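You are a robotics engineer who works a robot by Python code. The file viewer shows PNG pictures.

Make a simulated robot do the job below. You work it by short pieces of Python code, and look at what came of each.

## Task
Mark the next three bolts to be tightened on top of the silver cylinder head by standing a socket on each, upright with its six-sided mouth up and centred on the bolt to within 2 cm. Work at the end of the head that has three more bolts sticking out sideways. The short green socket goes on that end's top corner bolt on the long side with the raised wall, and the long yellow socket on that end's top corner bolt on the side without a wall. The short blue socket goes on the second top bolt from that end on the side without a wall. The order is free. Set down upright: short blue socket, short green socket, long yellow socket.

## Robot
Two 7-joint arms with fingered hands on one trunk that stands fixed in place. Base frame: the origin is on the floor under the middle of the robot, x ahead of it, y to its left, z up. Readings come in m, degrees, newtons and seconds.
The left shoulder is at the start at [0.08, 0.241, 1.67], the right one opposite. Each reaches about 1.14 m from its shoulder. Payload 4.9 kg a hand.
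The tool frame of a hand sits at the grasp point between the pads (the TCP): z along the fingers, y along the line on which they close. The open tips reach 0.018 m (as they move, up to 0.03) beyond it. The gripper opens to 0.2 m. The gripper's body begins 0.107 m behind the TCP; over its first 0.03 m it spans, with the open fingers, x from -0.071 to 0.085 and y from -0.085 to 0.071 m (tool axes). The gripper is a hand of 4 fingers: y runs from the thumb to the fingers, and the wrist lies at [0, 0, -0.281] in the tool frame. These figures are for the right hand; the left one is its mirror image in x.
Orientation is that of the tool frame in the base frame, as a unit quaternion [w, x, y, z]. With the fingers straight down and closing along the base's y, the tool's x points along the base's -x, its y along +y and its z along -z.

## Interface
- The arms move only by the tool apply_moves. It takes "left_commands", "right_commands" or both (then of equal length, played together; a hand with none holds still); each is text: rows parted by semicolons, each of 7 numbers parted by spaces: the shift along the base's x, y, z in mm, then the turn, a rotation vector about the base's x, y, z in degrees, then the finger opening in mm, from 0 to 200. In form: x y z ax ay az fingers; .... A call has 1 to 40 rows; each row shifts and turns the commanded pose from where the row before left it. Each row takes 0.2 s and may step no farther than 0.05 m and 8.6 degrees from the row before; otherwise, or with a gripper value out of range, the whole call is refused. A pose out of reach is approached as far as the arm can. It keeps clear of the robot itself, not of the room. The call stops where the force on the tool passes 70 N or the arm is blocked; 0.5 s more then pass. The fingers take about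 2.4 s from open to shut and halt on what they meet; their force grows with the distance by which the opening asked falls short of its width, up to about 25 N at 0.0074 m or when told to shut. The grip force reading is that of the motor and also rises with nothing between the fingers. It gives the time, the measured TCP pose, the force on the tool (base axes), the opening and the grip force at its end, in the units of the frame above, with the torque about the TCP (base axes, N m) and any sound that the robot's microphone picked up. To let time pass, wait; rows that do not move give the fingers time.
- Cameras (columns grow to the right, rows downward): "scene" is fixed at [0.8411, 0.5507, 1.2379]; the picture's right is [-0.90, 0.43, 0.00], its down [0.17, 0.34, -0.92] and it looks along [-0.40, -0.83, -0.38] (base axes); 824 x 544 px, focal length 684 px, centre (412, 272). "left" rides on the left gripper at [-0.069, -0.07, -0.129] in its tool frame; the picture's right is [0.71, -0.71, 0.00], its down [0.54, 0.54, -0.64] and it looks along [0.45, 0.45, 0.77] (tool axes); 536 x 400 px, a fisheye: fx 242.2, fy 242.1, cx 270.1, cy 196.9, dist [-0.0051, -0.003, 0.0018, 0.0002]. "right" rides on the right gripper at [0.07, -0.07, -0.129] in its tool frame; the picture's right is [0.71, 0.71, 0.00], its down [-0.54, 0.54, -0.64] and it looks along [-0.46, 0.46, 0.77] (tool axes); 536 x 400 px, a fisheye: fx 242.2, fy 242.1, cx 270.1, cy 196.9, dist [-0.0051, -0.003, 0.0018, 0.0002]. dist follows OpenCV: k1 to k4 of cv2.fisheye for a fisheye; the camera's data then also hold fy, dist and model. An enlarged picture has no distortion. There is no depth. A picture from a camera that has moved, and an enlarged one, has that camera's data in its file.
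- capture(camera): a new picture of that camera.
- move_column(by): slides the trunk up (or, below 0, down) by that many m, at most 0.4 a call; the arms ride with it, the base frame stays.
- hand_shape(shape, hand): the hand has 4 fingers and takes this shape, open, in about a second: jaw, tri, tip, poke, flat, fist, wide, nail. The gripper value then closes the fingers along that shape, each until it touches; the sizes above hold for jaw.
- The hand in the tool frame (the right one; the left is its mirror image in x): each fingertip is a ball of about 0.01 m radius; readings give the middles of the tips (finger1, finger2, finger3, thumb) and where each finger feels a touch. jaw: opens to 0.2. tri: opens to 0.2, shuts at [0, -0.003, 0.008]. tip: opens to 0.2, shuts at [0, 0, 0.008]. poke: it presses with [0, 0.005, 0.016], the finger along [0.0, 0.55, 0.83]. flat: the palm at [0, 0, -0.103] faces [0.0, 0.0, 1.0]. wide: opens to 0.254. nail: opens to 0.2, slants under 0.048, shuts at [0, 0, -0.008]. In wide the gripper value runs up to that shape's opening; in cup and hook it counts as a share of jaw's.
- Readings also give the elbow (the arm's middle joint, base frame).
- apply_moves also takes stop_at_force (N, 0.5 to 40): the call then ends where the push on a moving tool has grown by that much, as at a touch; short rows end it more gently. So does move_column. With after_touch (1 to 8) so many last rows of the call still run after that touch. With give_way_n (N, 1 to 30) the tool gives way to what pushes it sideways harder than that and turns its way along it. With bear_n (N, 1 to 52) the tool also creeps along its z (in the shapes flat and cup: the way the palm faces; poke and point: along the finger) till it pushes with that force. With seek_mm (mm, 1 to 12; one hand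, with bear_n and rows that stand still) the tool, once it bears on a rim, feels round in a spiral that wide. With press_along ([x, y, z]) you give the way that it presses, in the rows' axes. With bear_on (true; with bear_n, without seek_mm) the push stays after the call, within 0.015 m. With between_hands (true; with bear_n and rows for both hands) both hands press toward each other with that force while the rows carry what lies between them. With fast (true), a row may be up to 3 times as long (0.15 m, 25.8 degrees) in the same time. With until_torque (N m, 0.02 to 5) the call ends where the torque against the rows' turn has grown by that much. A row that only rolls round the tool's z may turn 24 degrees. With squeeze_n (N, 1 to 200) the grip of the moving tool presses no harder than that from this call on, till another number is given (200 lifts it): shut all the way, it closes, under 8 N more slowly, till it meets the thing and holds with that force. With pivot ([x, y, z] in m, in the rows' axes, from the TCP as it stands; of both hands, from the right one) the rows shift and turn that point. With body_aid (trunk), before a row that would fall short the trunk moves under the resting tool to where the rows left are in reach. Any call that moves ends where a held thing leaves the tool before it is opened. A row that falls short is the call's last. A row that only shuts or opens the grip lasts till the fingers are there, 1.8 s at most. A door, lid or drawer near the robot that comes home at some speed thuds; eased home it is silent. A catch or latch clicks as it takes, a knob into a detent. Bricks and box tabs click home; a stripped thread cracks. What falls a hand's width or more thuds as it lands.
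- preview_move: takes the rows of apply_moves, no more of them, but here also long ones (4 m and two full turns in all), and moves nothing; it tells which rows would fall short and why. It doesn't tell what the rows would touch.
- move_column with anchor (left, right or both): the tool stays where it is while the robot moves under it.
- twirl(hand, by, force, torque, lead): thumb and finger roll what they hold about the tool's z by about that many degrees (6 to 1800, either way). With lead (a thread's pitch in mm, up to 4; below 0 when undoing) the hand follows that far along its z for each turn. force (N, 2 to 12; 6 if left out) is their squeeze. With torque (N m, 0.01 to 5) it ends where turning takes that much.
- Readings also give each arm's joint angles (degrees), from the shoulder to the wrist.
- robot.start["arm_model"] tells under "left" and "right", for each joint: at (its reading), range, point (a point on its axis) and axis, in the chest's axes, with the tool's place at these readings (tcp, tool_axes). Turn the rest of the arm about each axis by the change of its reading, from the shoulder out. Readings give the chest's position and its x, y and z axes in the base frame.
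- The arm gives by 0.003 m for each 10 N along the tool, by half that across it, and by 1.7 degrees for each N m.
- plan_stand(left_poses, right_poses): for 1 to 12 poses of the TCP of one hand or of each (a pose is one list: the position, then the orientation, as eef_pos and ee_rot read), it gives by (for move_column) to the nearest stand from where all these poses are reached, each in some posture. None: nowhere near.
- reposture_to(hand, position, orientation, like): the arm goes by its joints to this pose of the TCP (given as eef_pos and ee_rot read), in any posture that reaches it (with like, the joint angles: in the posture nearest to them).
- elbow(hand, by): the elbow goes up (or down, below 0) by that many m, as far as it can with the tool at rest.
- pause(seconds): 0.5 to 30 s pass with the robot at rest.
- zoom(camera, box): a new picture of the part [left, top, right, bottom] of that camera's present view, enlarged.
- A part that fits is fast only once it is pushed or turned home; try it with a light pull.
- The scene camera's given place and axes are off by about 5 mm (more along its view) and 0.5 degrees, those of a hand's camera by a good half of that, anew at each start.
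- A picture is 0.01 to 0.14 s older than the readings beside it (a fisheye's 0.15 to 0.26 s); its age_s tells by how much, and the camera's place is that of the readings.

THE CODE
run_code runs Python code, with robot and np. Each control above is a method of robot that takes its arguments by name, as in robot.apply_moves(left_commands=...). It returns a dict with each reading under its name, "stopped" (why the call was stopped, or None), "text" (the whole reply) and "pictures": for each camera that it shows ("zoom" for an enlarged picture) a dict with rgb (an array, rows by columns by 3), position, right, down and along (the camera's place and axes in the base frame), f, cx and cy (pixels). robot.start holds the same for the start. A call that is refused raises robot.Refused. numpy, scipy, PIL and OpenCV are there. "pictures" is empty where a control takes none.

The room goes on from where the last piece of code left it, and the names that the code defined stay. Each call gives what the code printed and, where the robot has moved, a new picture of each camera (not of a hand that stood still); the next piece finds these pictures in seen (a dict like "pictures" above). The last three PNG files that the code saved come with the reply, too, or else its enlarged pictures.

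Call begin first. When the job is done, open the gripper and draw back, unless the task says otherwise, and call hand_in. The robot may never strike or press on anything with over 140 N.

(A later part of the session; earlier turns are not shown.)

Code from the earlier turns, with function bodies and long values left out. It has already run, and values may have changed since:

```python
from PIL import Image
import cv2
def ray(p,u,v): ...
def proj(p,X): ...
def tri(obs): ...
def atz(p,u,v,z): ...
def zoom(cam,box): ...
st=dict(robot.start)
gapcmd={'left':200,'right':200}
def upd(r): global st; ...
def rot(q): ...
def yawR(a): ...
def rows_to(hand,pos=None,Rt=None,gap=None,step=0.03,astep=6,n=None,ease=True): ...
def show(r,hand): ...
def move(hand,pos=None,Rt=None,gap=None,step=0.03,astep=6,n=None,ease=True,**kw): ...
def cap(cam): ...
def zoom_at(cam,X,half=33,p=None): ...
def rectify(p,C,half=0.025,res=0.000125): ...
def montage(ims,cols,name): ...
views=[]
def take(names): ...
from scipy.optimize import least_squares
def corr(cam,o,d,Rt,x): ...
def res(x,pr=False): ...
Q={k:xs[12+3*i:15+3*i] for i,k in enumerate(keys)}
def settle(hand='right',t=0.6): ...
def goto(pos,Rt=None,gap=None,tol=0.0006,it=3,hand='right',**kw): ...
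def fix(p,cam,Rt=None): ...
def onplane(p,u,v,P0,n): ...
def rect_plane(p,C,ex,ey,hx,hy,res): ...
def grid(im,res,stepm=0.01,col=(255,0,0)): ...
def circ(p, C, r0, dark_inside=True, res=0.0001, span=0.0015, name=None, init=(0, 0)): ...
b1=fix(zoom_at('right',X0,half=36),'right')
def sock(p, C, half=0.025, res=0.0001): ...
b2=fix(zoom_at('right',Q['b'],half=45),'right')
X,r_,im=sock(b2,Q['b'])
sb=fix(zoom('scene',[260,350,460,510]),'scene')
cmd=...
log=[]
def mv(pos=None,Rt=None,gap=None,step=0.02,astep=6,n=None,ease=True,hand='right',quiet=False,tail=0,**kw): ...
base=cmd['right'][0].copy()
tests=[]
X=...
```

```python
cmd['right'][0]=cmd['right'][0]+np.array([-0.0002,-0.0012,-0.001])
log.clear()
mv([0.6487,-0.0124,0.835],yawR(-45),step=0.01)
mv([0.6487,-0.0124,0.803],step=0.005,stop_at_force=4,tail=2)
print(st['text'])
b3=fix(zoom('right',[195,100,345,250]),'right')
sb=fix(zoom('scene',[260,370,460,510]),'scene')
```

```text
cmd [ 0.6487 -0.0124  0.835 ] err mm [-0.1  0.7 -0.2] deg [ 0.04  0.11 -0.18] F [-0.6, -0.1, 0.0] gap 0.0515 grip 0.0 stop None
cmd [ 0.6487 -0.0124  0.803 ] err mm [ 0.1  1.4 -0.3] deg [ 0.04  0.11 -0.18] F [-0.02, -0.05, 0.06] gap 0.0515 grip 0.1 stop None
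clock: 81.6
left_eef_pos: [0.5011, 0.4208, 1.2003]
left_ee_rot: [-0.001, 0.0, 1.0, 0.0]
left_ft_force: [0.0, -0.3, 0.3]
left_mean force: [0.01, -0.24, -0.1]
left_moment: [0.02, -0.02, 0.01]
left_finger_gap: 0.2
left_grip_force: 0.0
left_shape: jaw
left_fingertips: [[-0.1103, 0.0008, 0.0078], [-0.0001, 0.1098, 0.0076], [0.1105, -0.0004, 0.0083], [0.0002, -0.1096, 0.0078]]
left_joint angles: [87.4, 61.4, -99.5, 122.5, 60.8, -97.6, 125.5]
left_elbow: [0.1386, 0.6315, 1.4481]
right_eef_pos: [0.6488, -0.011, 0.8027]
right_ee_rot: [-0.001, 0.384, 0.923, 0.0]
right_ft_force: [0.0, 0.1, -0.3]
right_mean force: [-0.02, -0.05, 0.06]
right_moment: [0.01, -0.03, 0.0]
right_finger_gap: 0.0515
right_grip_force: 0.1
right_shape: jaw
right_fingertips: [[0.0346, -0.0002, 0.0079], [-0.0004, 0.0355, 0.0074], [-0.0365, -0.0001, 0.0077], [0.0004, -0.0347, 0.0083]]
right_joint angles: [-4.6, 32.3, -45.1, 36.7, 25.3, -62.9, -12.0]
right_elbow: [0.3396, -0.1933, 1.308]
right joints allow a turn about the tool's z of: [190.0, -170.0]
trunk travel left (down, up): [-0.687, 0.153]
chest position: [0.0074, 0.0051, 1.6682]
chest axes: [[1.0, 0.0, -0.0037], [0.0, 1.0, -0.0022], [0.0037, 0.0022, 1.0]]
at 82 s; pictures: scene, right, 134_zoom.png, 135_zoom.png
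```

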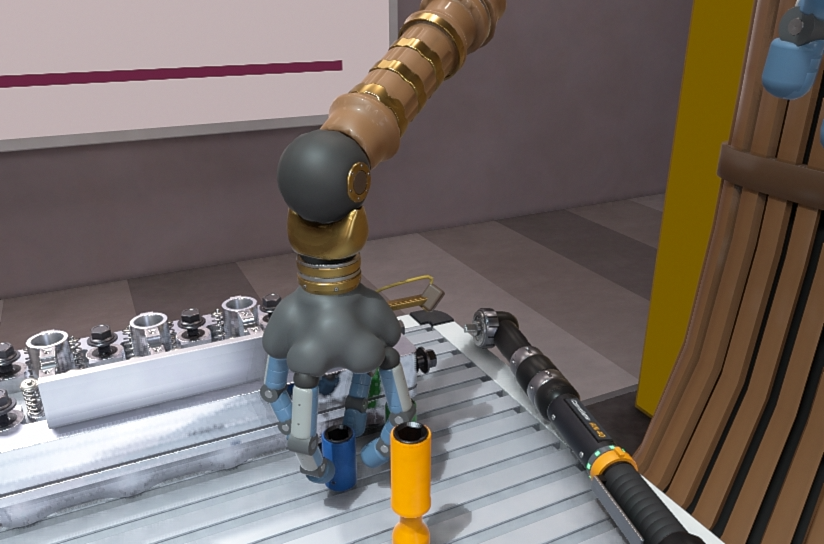

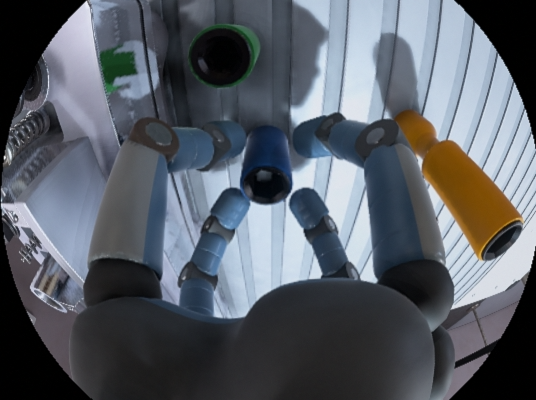

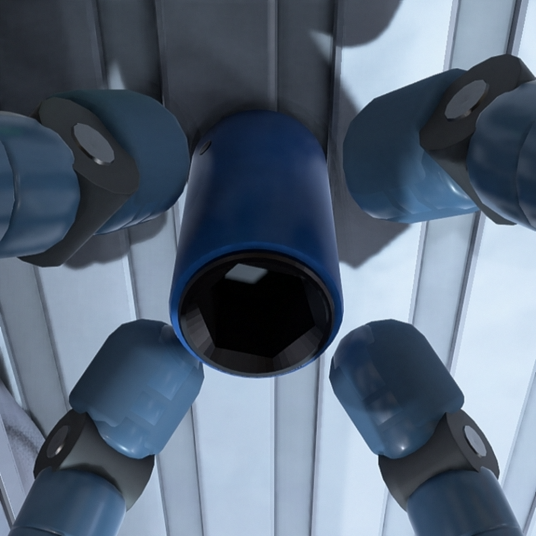

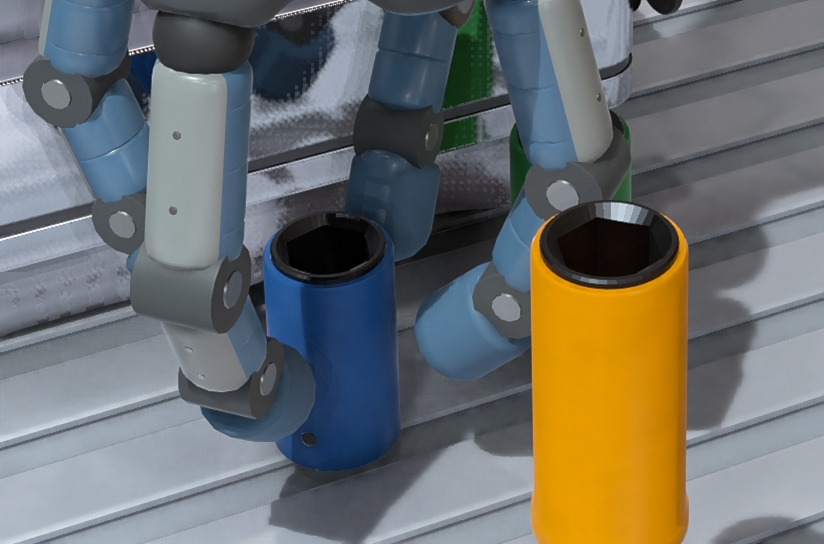

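```python
mv([0.6487,-0.0139,0.806],n=1,tail=1)
mv(gap=40,n=1,tail=1,squeeze_n=6)
print(st['right_fingertips'])
r=mv(gap=0,n=1,tail=3,squeeze_n=6)
print(r['text'])
b3=fix(zoom('right',[195,100,345,250]),'right')
sb=fix(zoom('scene',[260,370,460,510]),'scene')
```

```text
cmd [ 0.6487 -0.0139  0.806 ] err mm [ 0.3 -0.2  0.4] deg [ 0.04  0.11 -0.18] F [-0.4, 0.2, 0.2] gap 0.0515 grip 0.0 stop None
cmd [ 0.6487 -0.0139  0.806 ] err mm [0.5 0.  0.5] deg [ 0.04  0.11 -0.18] F [-0.1, -0.02, 0.08] gap 0.0406 grip 0.0 stop None
[[0.0291, 0.0003, 0.0068], [-0.0003, 0.0286, 0.008], [-0.0289, -0.0003, 0.0069], [-0.0005, -0.0284, 0.0083]]
cmd [ 0.6487 -0.0139  0.806 ] err mm [0.4 0.  0.4] deg [ 0.04  0.11 -0.18] F [-0.08, 0.16, 0.26] gap 0.0312 grip 4.3 stop None
    ['right_touch: [[0.018, -0.0017, 0.0081], [0.0002, 0.0166, 0.0076], [-0.0174, -0.0007, 0.0077], [0.0003, -0.0182, 0.008]]']
clock: 84.2
left_eef_pos: [0.501, 0.4208, 1.2003]
left_ee_rot: [-0.001, 0.0, 1.0, 0.0]
left_ft_force: [0.3, -0.9, 0.0]
left_mean force: [0.02, -0.14, 0.1]
left_moment: [-0.03, 0.0, -0.03]
left_finger_gap: 0.2
left_grip_force: 0.0
left_shape: jaw
left_fingertips: [[-0.1103, 0.0008, 0.0078], [-0.0001, 0.1098, 0.0076], [0.1105, -0.0004, 0.0083], [0.0002, -0.1096, 0.0078]]
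left_joint angles: [87.4, 61.4, -99.5, 122.5, 60.8, -97.6, 125.5]
left_elbow: [0.1386, 0.6315, 1.4481]
right_eef_pos: [0.6491, -0.0139, 0.8064]
right_ee_rot: [-0.001, 0.384, 0.923, 0.0]
right_ft_force: [0.1, 0.6, -0.3]
right_mean force: [-0.08, 0.16, 0.26]
right_moment: [-0.04, 0.02, 0.0]
right_finger_gap: 0.0312
right_grip_force: 4.3
right_shape: jaw
right_fingertips: [[0.0256, 0.0001, 0.0083], [0.0005, 0.025, 0.0084], [-0.0254, -0.0001, 0.0077], [0.0002, -0.0253, 0.0084]]
right_touch: [[0.018, -0.0017, 0.0081], [0.0002, 0.0166, 0.0076], [-0.0174, -0.0007, 0.0077], [0.0003, -0.0182, 0.008]]
right_joint angles: [-3.8, 31.9, -45.3, 38.1, 24.9, -63.8, -11.9]
right_elbow: [0.3344, -0.1957, 1.303]
right joints allow a turn about the tool's z of: [190.0, -170.0]
trunk travel left (down, up): [-0.687, 0.153]
chest position: [0.0074, 0.005, 1.6682]
chest axes: [[1.0, 0.0, -0.0036], [0.0, 1.0, -0.0021], [0.0036, 0.0021, 1.0]]
at 84 s; pictures: scene, right, 140_zoom.png, 141_zoom.png
```

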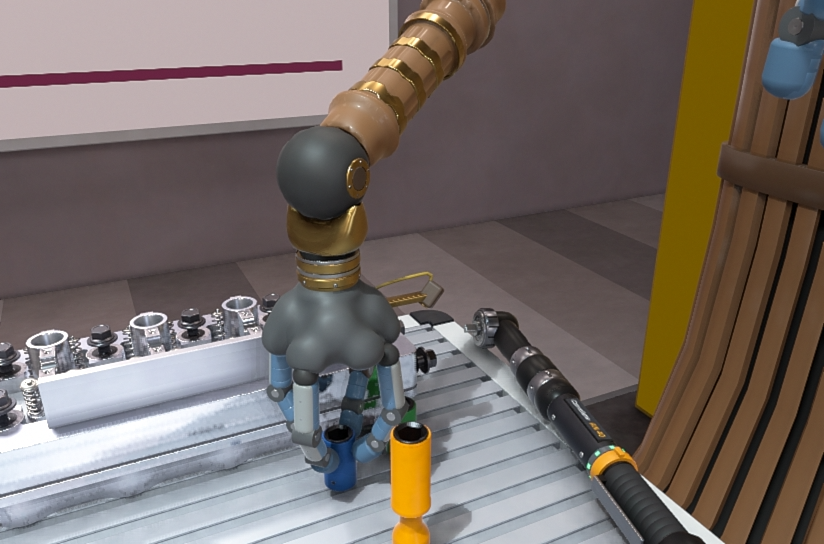

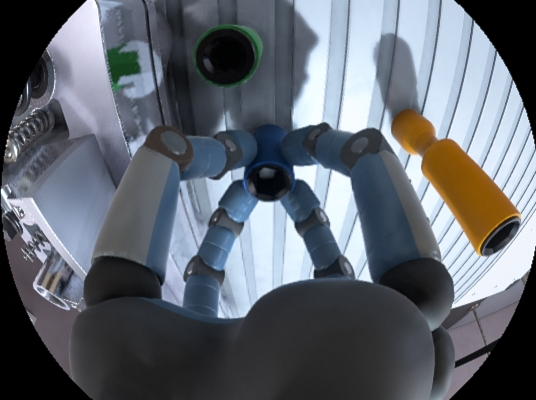

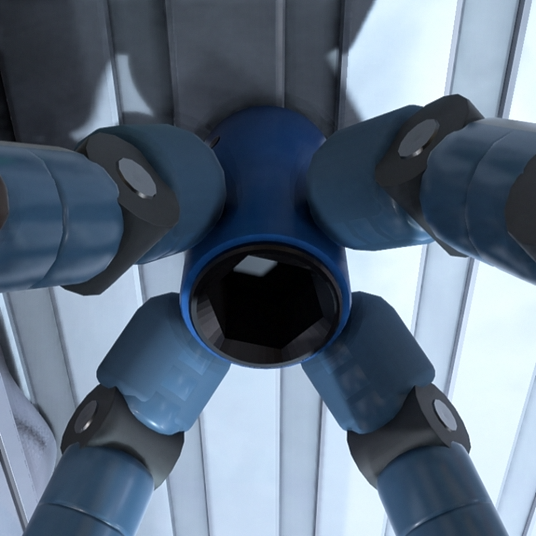

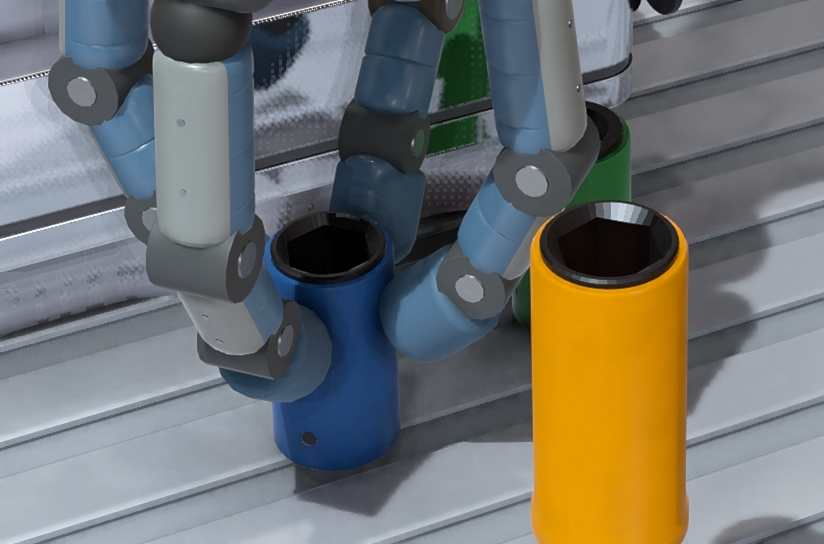

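```python
grip_b=dict(tcp=cmd['right'][0].copy(),img=b3,scene=sb)
mv(gap=0,n=1,tail=2,squeeze_n=11)
mv([0.6487,-0.0139,0.826],step=0.005,tail=3)
print(st['right_fingertips'],st['right_moment'])
mv([0.6487,-0.0139,0.99],step=0.015,tail=3)
b4=fix(zoom('right',[195,100,345,250]),'right')
sb2=fix(zoom_at('scene',[0.6487,-0.0139,0.97],half=46),'scene')
Image.fromarray(grid(rect_plane(sb2,cmd['right'][0]+[0,0,-0.02],[-.947,.32,0],[0,0,1],0.05,0.05,0.000125),0.000125)).save('a.png')
montage([b3['rgb'],b4['rgb']],2,'m.png')
```

```text
cmd [ 0.6487 -0.0139  0.806 ] err mm [ 0.3 -0.1 -0.1] deg [ 0.04  0.11 -0.18] F [0.13, 0.12, 0.01] gap 0.0323 grip 7.9 stop None
    ['right_touch: [[0.0174, -0.0008, 0.0079], [-0.0003, 0.017, 0.0081], [-0.0174, -0.0014, 0.0084], [-0.0004, -0.018, 0.0074]]']
cmd [ 0.6487 -0.0139  0.826 ] err mm [-1.3  0.6  0.1] deg [ 0.04  0.11 -0.18] F [-0.03, 0.1, -1.73] gap 0.0325 grip 10.9 stop None
    ['right_touch: [[0.0179, -0.0011, 0.0076], [0.0001, 0.0163, 0.0068], [-0.0164, -0.001, 0.0073], [0.0002, -0.0177, 0.0067]]']
[[0.0257, -0.0012, 0.0081], [0.0001, 0.023, 0.0071], [-0.024, 0.0, 0.0075], [-0.0005, -0.0248, 0.0078]] [0.0, 0.0, 0.0]
cmd [ 0.6487 -0.0139  0.99  ] err mm [-1.2 -0.1 -0.3] deg [ 0.04  0.11 -0.18] F [-0.06, 0.12, -1.71] gap 0.0326 grip 11.7 stop None
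    ['right_touch: [[0.0182, -0.0006, 0.0078], [0.0006, 0.0169, 0.0061], [-0.0168, -0.0013, 0.0069], [0.0, -0.0179, 0.0069]]']
at 90 s; pictures: scene, right, a.png, m.png
```

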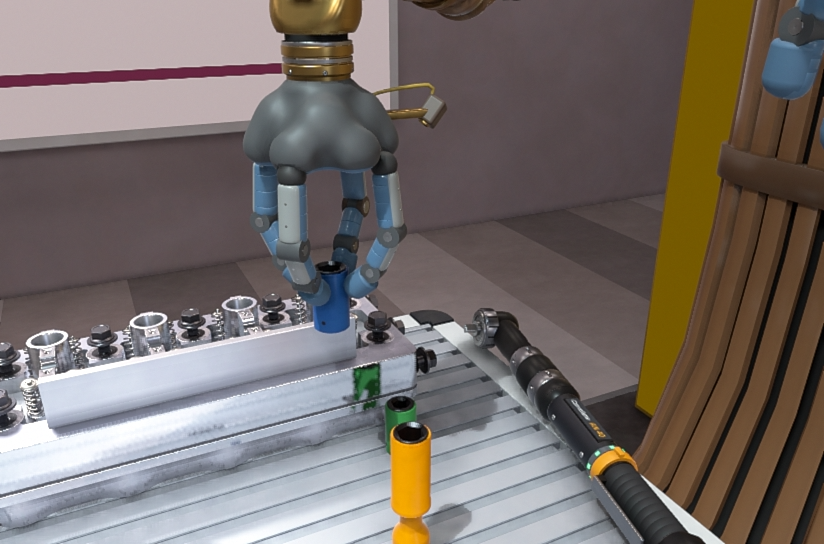

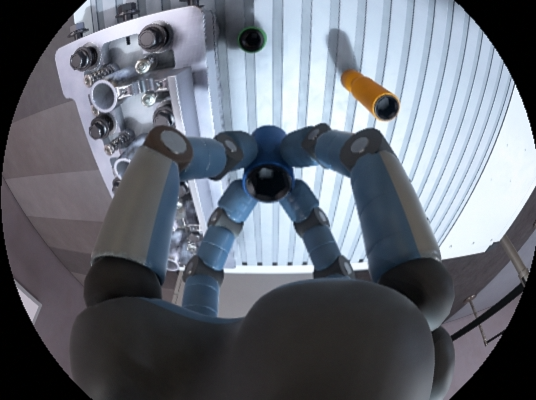

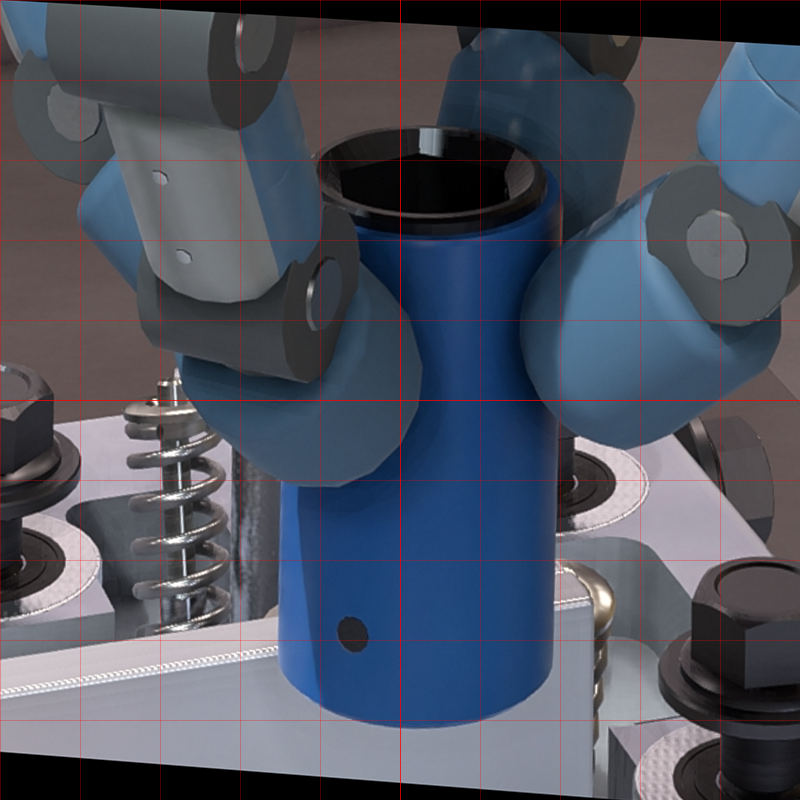

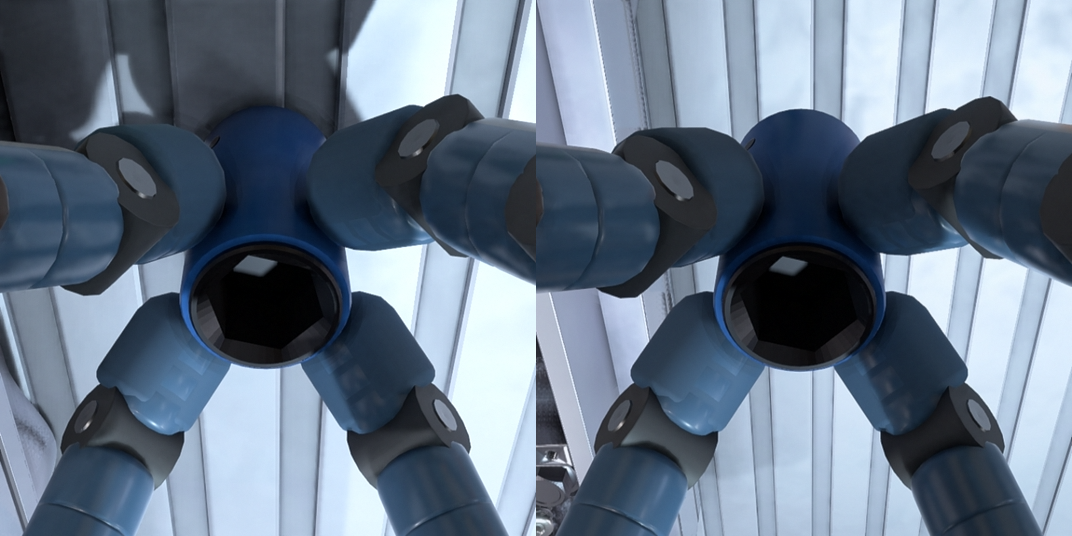

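```python
Image.fromarray(grid(rect_plane(grip_b['scene'],grip_b['tcp']+[0,0,-0.02],[-.947,.32,0],[0,0,1],0.05,0.05,0.000125),0.000125)).save('a.png')
def hcam(z):
    # hand camera placed by the commanded pose
    q=dict(z);q['position']=cmd['right'][0]+cmd['right'][1].apply([0.0698,-0.0697,-0.1288]);return fix(q,'right',cmd['right'][1])
mv([0.648,-0.248,0.995],step=0.02,tail=3)
v1=hcam(zoom_at('right',Q['B'],half=40));i1=grid(rectify(v1,Q['B'],0.025,0.0001),0.0001,0.005)
mv(Rt=yawR(-135),tail=3,astep=7)
v2=hcam(zoom_at('right',Q['B'],half=40));i2=grid(rectify(v2,Q['B'],0.025,0.0001),0.0001,0.005)
montage([i1,i2,v1['rgb'],v2['rgb']],2,'m.png')
```

```text
cmd [ 0.648 -0.248  0.995] err mm [-0.4  1.   1.2] deg [ 0.04  0.11 -0.18] F [0.35, 0.3, -1.86] gap 0.0324 grip 10.7 stop None
    ['right_touch: [[0.0176, -0.0012, 0.0081], [0.0, 0.0163, 0.0076], [-0.017, -0.0008, 0.0075], [0.0005, -0.0185, 0.0073]]']
cmd [ 0.648 -0.248  0.995] err mm [-0.5  1.   0.1] deg [-0.11 -0.04 -0.08] F [0.13, -0.15, -1.93] gap 0.0326 grip 10.9 stop None
    ['right_touch: [[0.0179, -0.0006, 0.0084], [-0.0003, 0.0162, 0.0086], [-0.0169, -0.0011, 0.0083], [0.0002, -0.0182, 0.0075]]']
at 98 s; pictures: scene, right, a.png, m.png
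```

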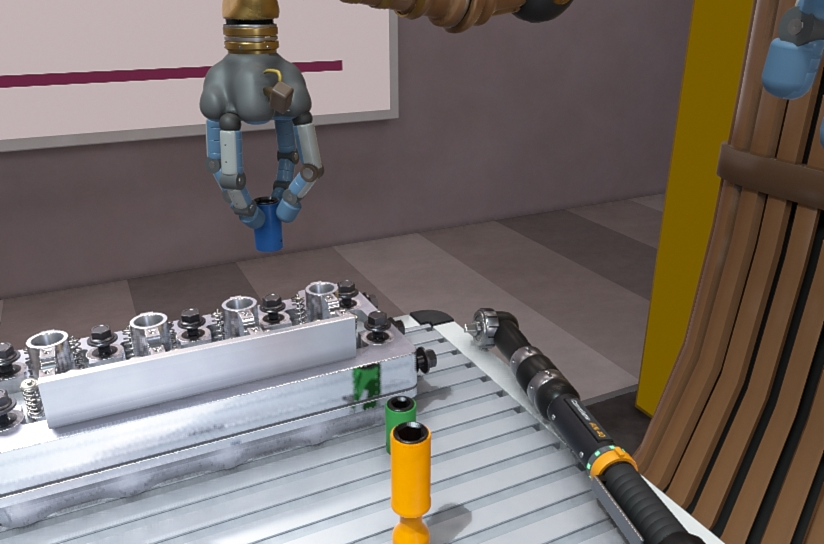

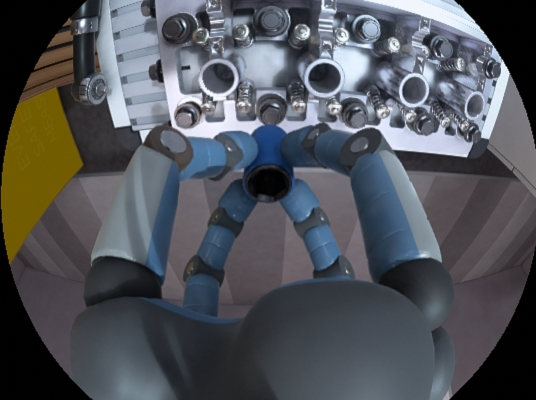

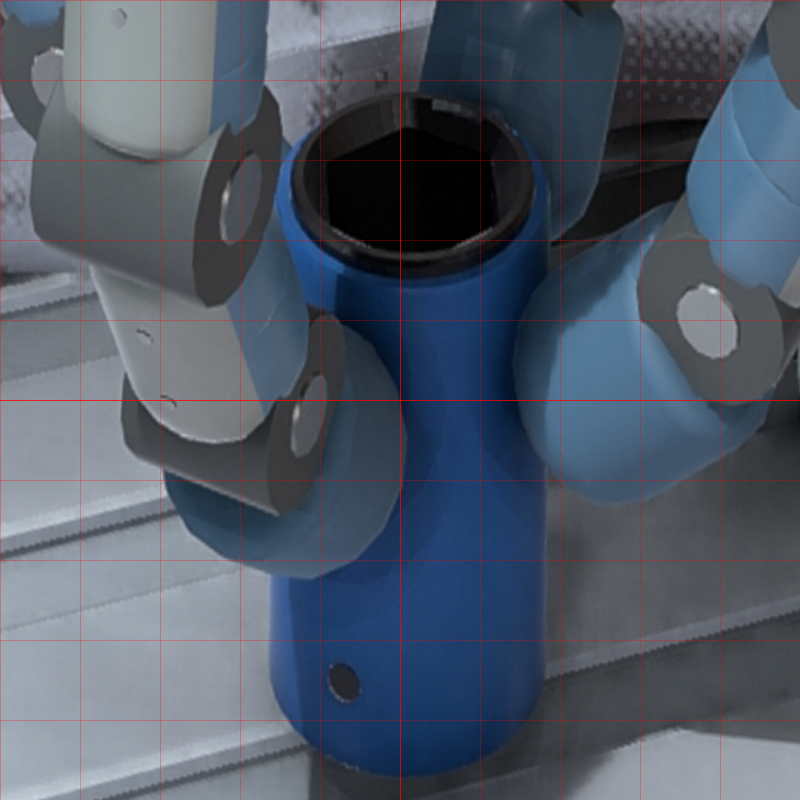

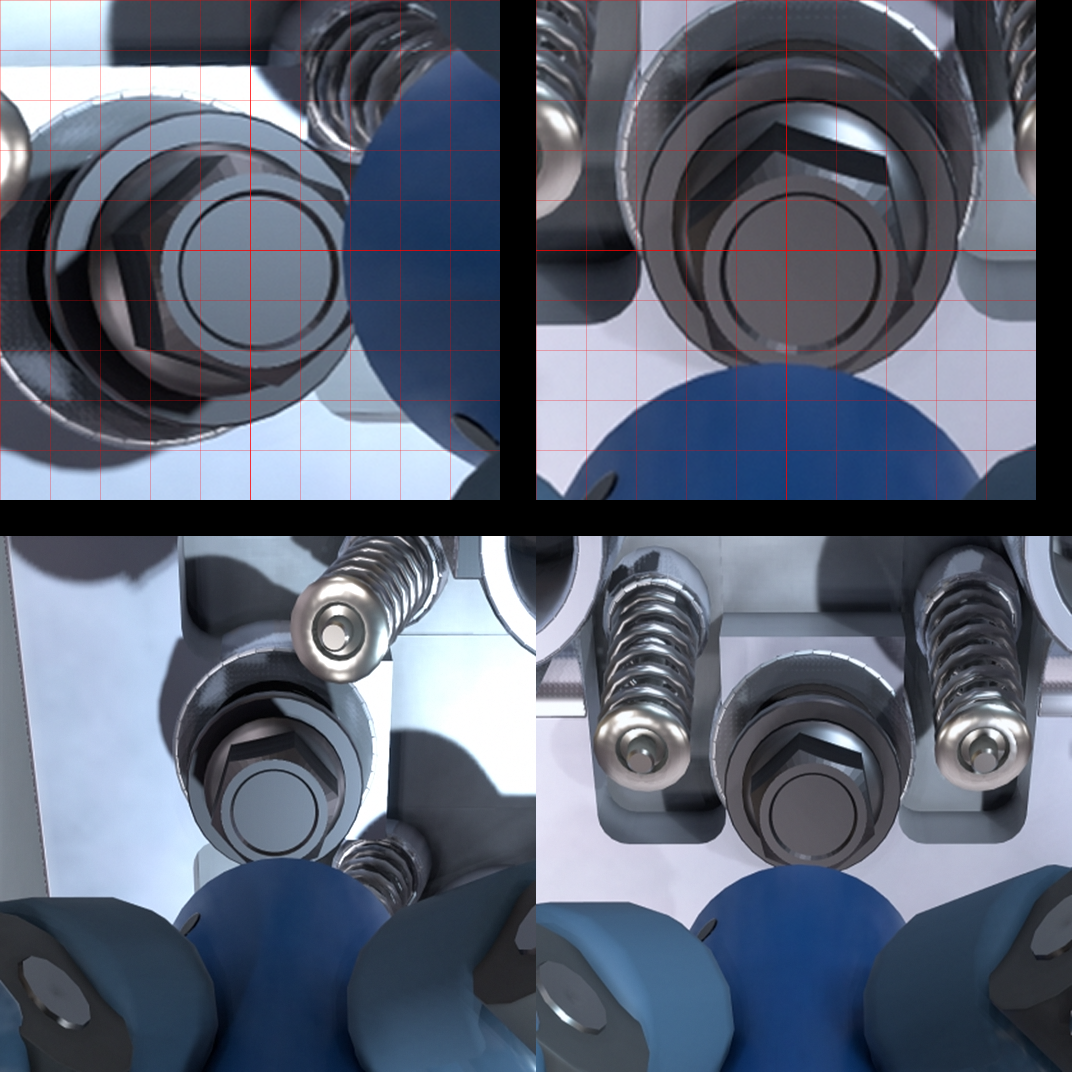

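```python
mv([0.6495,-0.2497,0.938],step=0.01,tail=3)
def sview(C,name=None,h=0.05):
    C=np.array(C,float);s=fix(zoom_at('scene',C,half=46),'scene');d=C-s['position'];d[2]=0;d/=np.linalg.norm(d)
    im=grid(rect_plane(s,C,[d[1],-d[0],0],[0,0,1],h,h,h/400),h/400)
    if name:Image.fromarray(im).save(name)
    return im
sview([0.6495,-0.2497,0.895],'a.png')
v3=hcam(zoom('right',[215,80,325,190]));Image.fromarray(v3['rgb']).save('b.png')
```

```text
cmd [ 0.6495 -0.2497  0.938 ] err mm [-0.5  0.8 -0.1] deg [-0.11 -0.04 -0.08] F [-0.08, 0.43, -1.72] gap 0.032 grip 11.2 stop None
    ['right_touch: [[0.018, -0.001, 0.0075], [0.0003, 0.0165, 0.0082], [-0.0169, 0.0001, 0.0084], [0.0011, -0.0183, 0.007]]']
at 100 s; pictures: scene, right, a.png, b.png
```

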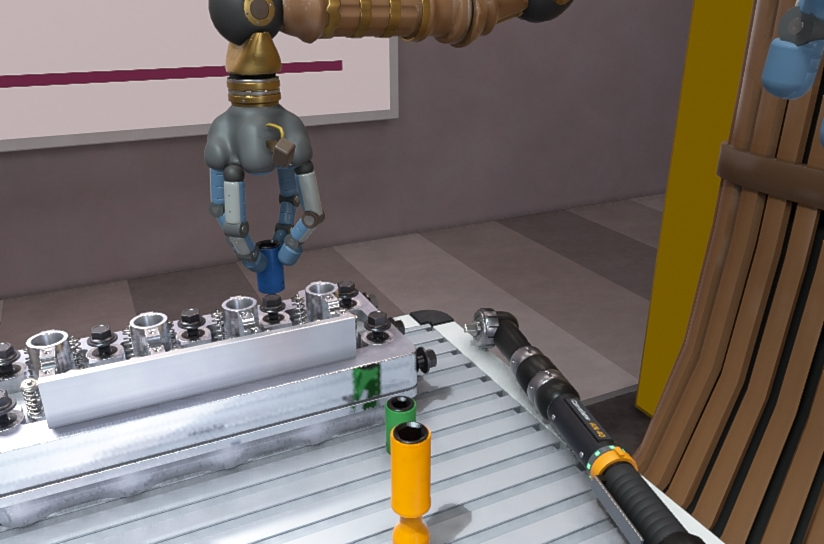

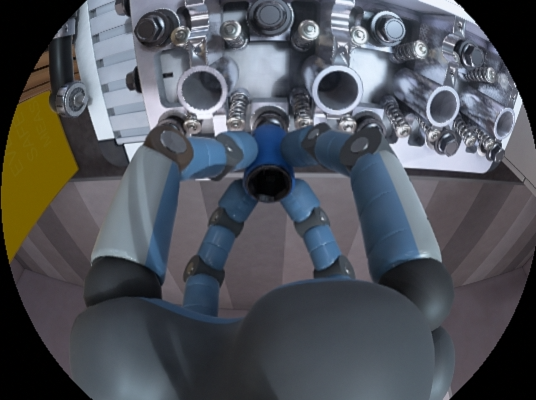

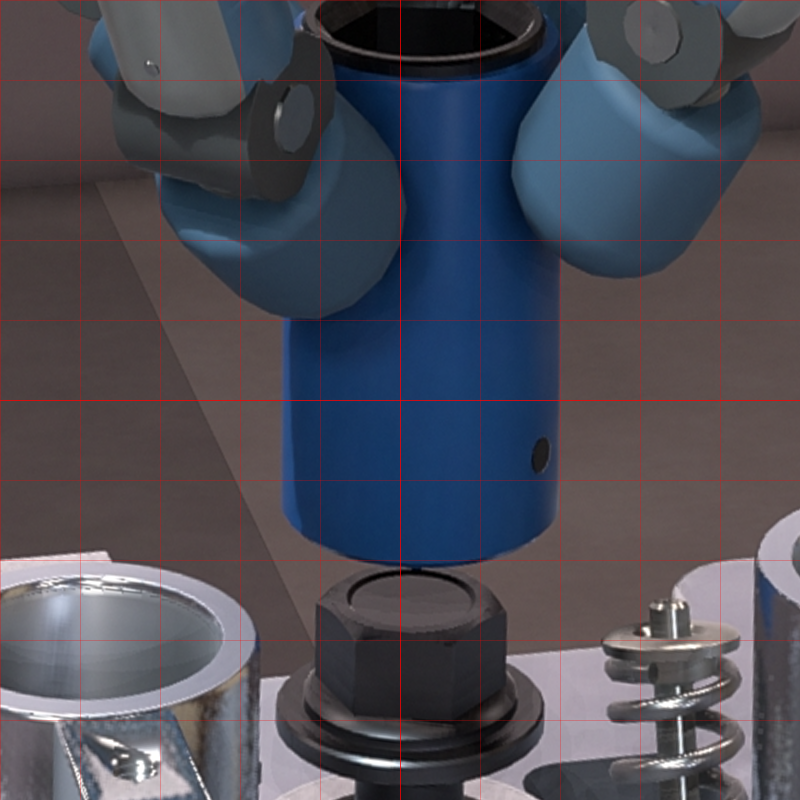

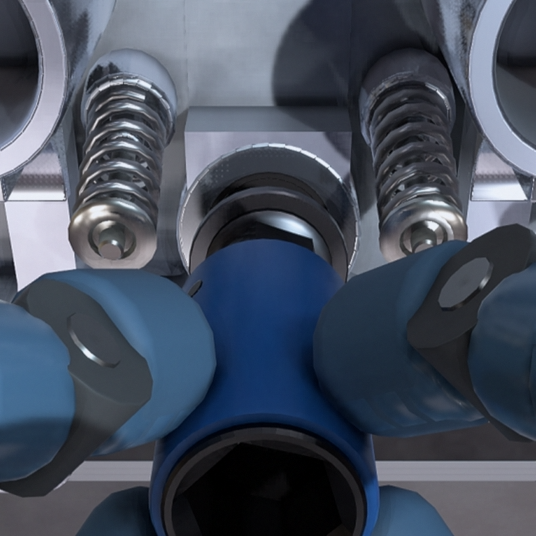

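```python
def lower(xy,z0,zmin,thr,dz=0.0007):
    mv([*xy,z0],step=0.003,tail=3)
    z=z0
    while z>zmin:
        F=st['right_mean force'][2]
        if F>thr:break
        z-=dz;mv([*xy,z],n=1,tail=3,quiet=True);print(round(z,4),st['right_mean force'],st['right_moment'],st['right_eef_pos'])
lower([0.6502,-0.2497],0.932,0.922,0.3)
print(st['right_fingertips'],st['right_touch'])
sview([0.6495,-0.2497,0.895],'a.png');
```

```text
cmd [ 0.6502 -0.2497  0.932 ] err mm [-0.4  0.  -1.1] deg [-0.11 -0.04 -0.08] F [-0.15, 0.09, -1.92] gap 0.032 grip 11.1 stop None
    ['right_touch: [[0.018, -0.0008, 0.0082], [0.0005, 0.0164, 0.0077], [-0.0173, -0.0001, 0.0078], [0.0002, -0.0176, 0.0068]]']
    ['right_touch: [[0.0179, -0.0006, 0.008], [0.0007, 0.0176, 0.0082], [-0.0171, 0.0002, 0.0078], [0.0004, -0.018, 0.0071]]']
0.9313 [-0.38, -0.05, -2.08] [-0.02, 0.01, -0.04] [0.6498, -0.2497, 0.9309]
    ['right_touch: [[0.0184, -0.0017, 0.0082], [0.0008, 0.0173, 0.009], [-0.0169, -0.0003, 0.0081], [0.0006, -0.0178, 0.0073]]']
0.9306 [-0.15, -0.26, -1.44] [0.0, -0.02, 0.03] [0.6488, -0.2502, 0.9308]
    ['right_touch: [[0.0181, 0.0003, 0.0079], [-0.0004, 0.0169, 0.0078], [-0.0176, 0.0005, 0.0081], [0.0001, -0.0171, 0.0079]]']
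0.9299 [0.06, -0.15, -1.96] [-0.01, 0.0, -0.03] [0.6493, -0.2497, 0.9303]
    ['right_touch: [[0.0183, -0.0009, 0.0075], [0.0001, 0.0167, 0.0076], [-0.0168, 0.0008, 0.0078], [-0.0003, -0.0177, 0.0071]]']
0.9292 [0.18, 0.2, -2.06] [-0.01, 0.01, -0.02] [0.6492, -0.2497, 0.9303]
    ['right_touch: [[0.0184, -0.001, 0.0076], [-0.0006, 0.0171, 0.0077], [-0.0168, 0.0001, 0.0081], [0.0002, -0.0182, 0.0066]]']
0.9285 [-0.14, -0.33, -2.15] [-0.02, 0.02, 0.02] [0.6499, -0.2496, 0.9292]
    ['right_touch: [[0.018, -0.0017, 0.0075], [0.0003, 0.0161, 0.008], [-0.0167, -0.0012, 0.0084], [-0.0002, -0.0182, 0.0074]]']
0.9278 [-0.54, 0.17, -1.85] [0.02, 0.01, -0.04] [0.6498, -0.2496, 0.9292]
    ['right_touch: [[0.0183, -0.0007, 0.0079], [0.0, 0.0163, 0.0077], [-0.0173, -0.0012, 0.0075], [0.0005, -0.0174, 0.008]]']
0.9271 [0.05, 0.15, -2.03] [0.04, -0.02, -0.01] [0.6489, -0.248, 0.9269]
    ['right_touch: [[0.0179, -0.0007, 0.0073], [-0.0002, 0.0158, 0.0082], [-0.0174, -0.0006, 0.0087], [-0.0002, -0.0185, 0.0065]]']
0.9264 [0.41, -0.1, -1.33] [-0.01, 0.04, 0.0] [0.6489, -0.248, 0.9269]
    ['right_touch: [[0.0181, -0.0013, 0.0086], [0.0002, 0.0173, 0.008], [-0.0168, -0.0006, 0.0081], [-0.0002, -0.0174, 0.0068]]']
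0.9257 [-0.24, 0.42, 0.14] [0.02, -0.03, 0.01] [0.6503, -0.2485, 0.9263]
    ['right_touch: [[0.0173, -0.0007, 0.0083], [0.0006, 0.0177, 0.0081], [-0.0173, -0.0011, 0.008], [-0.0004, -0.018, 0.0061]]']
0.925 [0.25, -0.57, 1.31] [0.01, -0.05, 0.02] [0.6502, -0.2482, 0.9262]
[[0.025, -0.0003, 0.0081], [-0.0005, 0.0243, 0.0078], [-0.0238, -0.0012, 0.0082], [0.001, -0.024, 0.0064]] [[0.0173, -0.0007, 0.0083], [0.0006, 0.0177, 0.0081], [-0.0173, -0.0011, 0.008], [-0.0004, -0.018, 0.0061]]
at 111 s; pictures: scene, right, a.png
```

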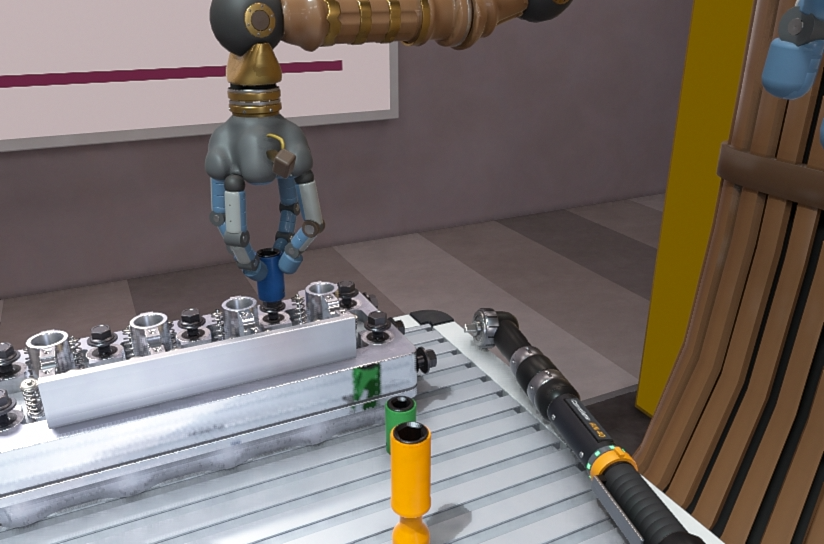

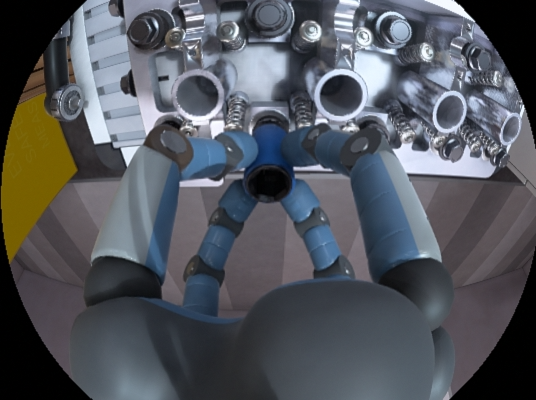

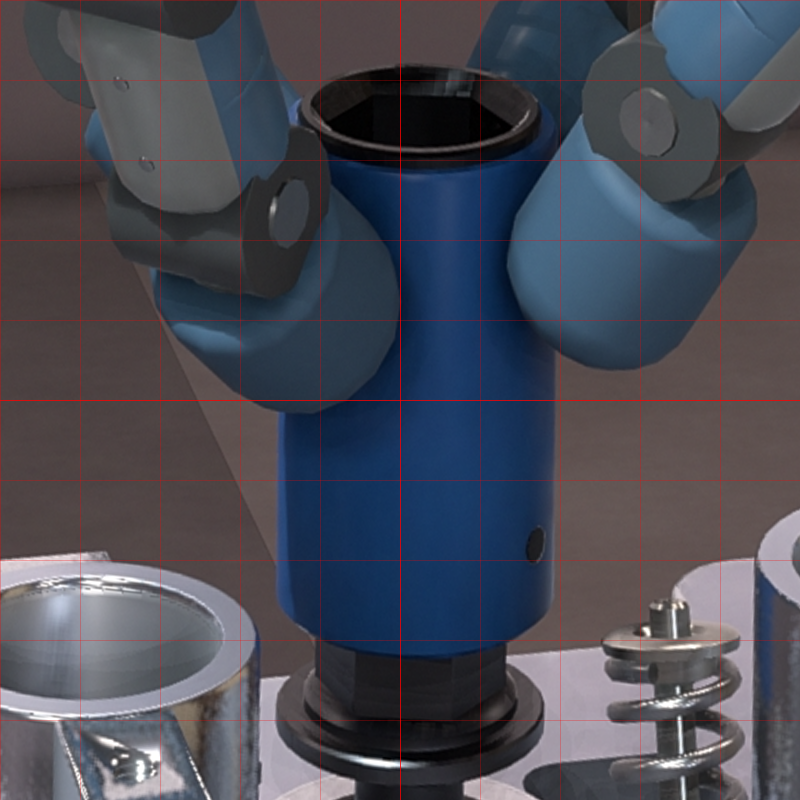

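```python
def release(final=52):
    mv(gap=0,n=1,tail=2,squeeze_n=4)
    for g in (36,40,45,final):
        mv(gap=g,n=1,tail=2)
    print(st['right_fingertips'])
release()
sview([0.6495,-0.2497,0.895],'a.png');
v3=hcam(zoom('right',[205,95,335,225]));Image.fromarray(v3['rgb']).save('b.png')
```

```text
cmd [ 0.6502 -0.2497  0.925 ] err mm [-0.1  1.6  1.3] deg [-0.11 -0.04 -0.08] F [-0.16, -0.46, 1.54] gap 0.0327 grip 3.9 stop None
    ['right_touch: [[0.0179, -0.0014, 0.0079], [-0.0002, 0.0173, 0.0076], [-0.0176, -0.0004, 0.0083], [0.0001, -0.018, 0.0076]]']
cmd [ 0.6502 -0.2497  0.925 ] err mm [0.8 0.9 0.6] deg [-0.15  0.06 -0.08] F [-0.41, -0.41, 1.77] gap 0.0356 grip 0.1 stop None
    ['right_touch: [-, -, [-0.018, -0.0013, 0.0079], [0.0, -0.018, 0.0078]]']
cmd [ 0.6502 -0.2497  0.925 ] err mm [0.7 0.9 0.9] deg [-0.11 -0.04 -0.08] F [0.07, -0.11, 0.16] gap 0.0404 grip 0.1 stop None
cmd [ 0.6502 -0.2497  0.925 ] err mm [0.7 0.9 0.8] deg [-0.11 -0.04 -0.08] F [0.14, -0.26, 0.24] gap 0.0458 grip 0.1 stop None
cmd [ 0.6502 -0.2497  0.925 ] err mm [0.7 0.9 0.8] deg [-0.11 -0.04 -0.08] F [-0.23, 0.05, 0.07] gap 0.0536 grip 0.0 stop None
[[0.0365, -0.0002, 0.0079], [0.0001, 0.0354, 0.0073], [-0.0361, 0.0, 0.0084], [-0.0003, -0.0366, 0.0084]]
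at 116 s; pictures: scene, right, a.png, b.png
```

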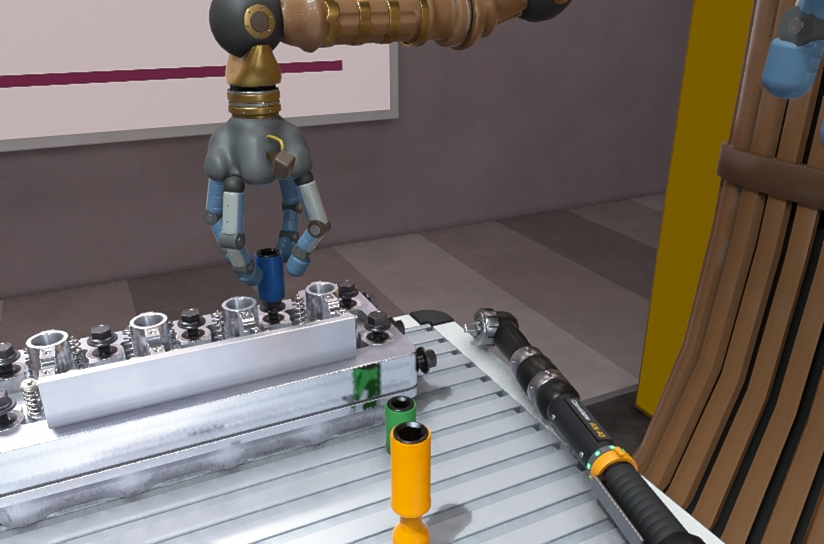

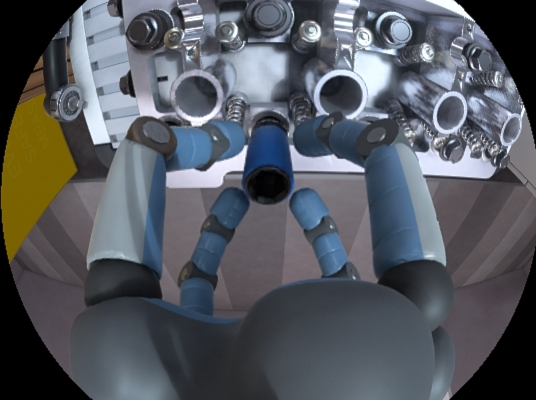

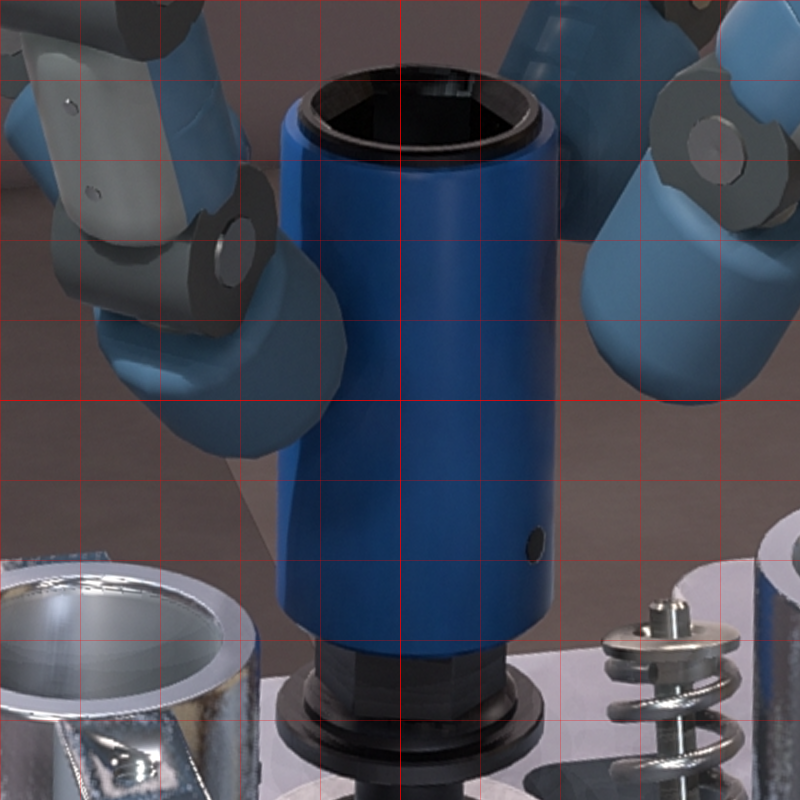

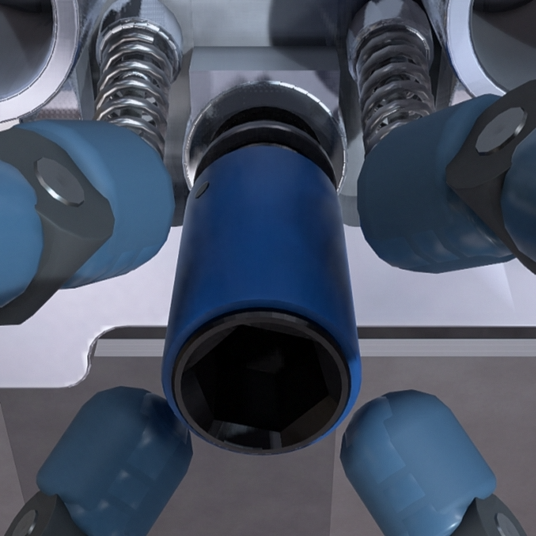

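```python
mv([0.6502,-0.2497,0.965],step=0.006)
mv([0.6502,-0.2497,1.03],step=0.015,gap=56)
mv([0.6235,0.1117,1.0],yawR(-45),step=0.025,tail=3)
vy1=hcam(zoom_at('right',Q['y'],half=40));X1,r1,i1=sock(vy1,Q['y']);print(X1,r1)
print(robot.preview_move(right_commands='0 0 -130 0 0 0 56')['text'])
mv([0.6235,0.1117,0.93],step=0.015,tail=3)
vy2=hcam(zoom_at('right',Q['y'],half=45));X2,r2,i2=sock(vy2,Q['y']);print(X2,r2)
i3=sview([0.6235,0.1117,0.89])
montage([i1,i2,i3],3,'m.png')
```

```text
cmd [ 0.6502 -0.2497  0.965 ] err mm [ 0.2  1.2 -0.3] deg [-0.11 -0.04 -0.08] F [-0.6, -1.0, -0.1] gap 0.0536 grip 0.0 stop None
cmd [ 0.6502 -0.2497  1.03  ] err mm [-0.1  0.4  0.3] deg [-0.11 -0.04 -0.08] F [0.3, -0.9, -0.4] gap 0.0571 grip 0.0 stop None
cmd [0.6235 0.1117 1.    ] err mm [-1.6  1.  -0.8] deg [ 0.3   0.12 -0.28] F [-0.13, 0.3, -0.03] gap 0.0572 grip 0.1 stop None
[0.62418804 0.11251963 0.88874147] 0.015159842859115091
every row is in reach
right fingertips at the last pose, as now bent (base frame): [[0.596, 0.139, 0.862], [0.65, 0.139, 0.862], [0.65, 0.085, 0.862], [0.596, 0.086, 0.862]]
cmd [0.6235 0.1117 0.93  ] err mm [-0.7  0.2 -0.6] deg [ 0.19  0.17 -0.28] F [-0.12, 0.19, -0.46] gap 0.0572 grip 0.0 stop None
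[0.62327311 0.11295328 0.88874147] 0.015092259265131035
at 126 s; pictures: scene, right
```

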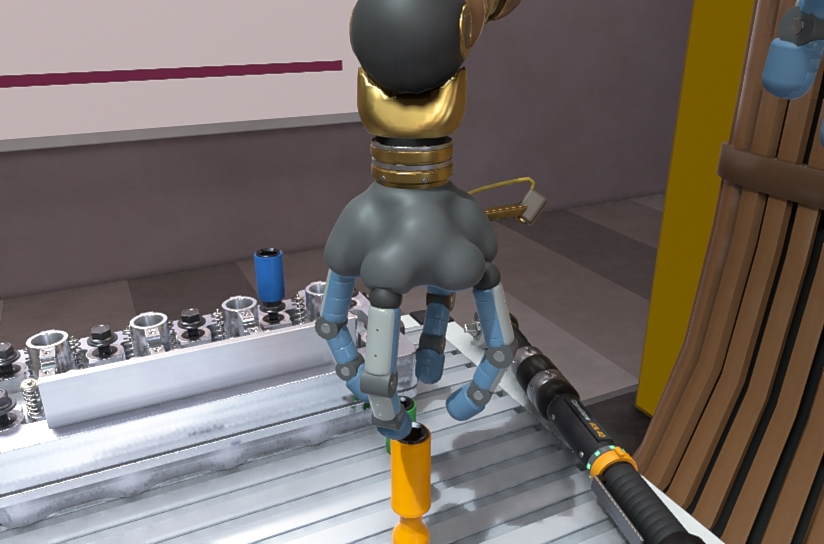

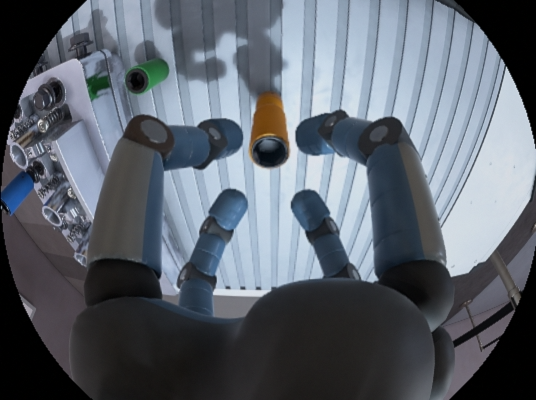

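```python
mv([0.6250,0.1115,0.905],step=0.01)
mv([0.6250,0.1115,0.879],step=0.005,stop_at_force=3,tail=3)
y3=zoom('right',[195,100,345,250])
montage([grip_b['img']['rgb'],y3['rgb']],2,'m.png')
sview(cmd['right'][0]+[0,0,-0.02],'a.png');
```

```text
cmd [0.625  0.1115 0.905 ] err mm [-0.9  0.7 -0.3] deg [ 0.19  0.17 -0.28] F [-0.8, 0.7, 0.4] gap 0.0572 grip 0.0 stop None
cmd [0.625  0.1115 0.879 ] err mm [-1.1  0.9 -0.4] deg [ 0.19  0.17 -0.28] F [0.64, -0.03, -0.24] gap 0.0572 grip 0.0 stop None
at 130 s; pictures: scene, right, m.png, a.png
```

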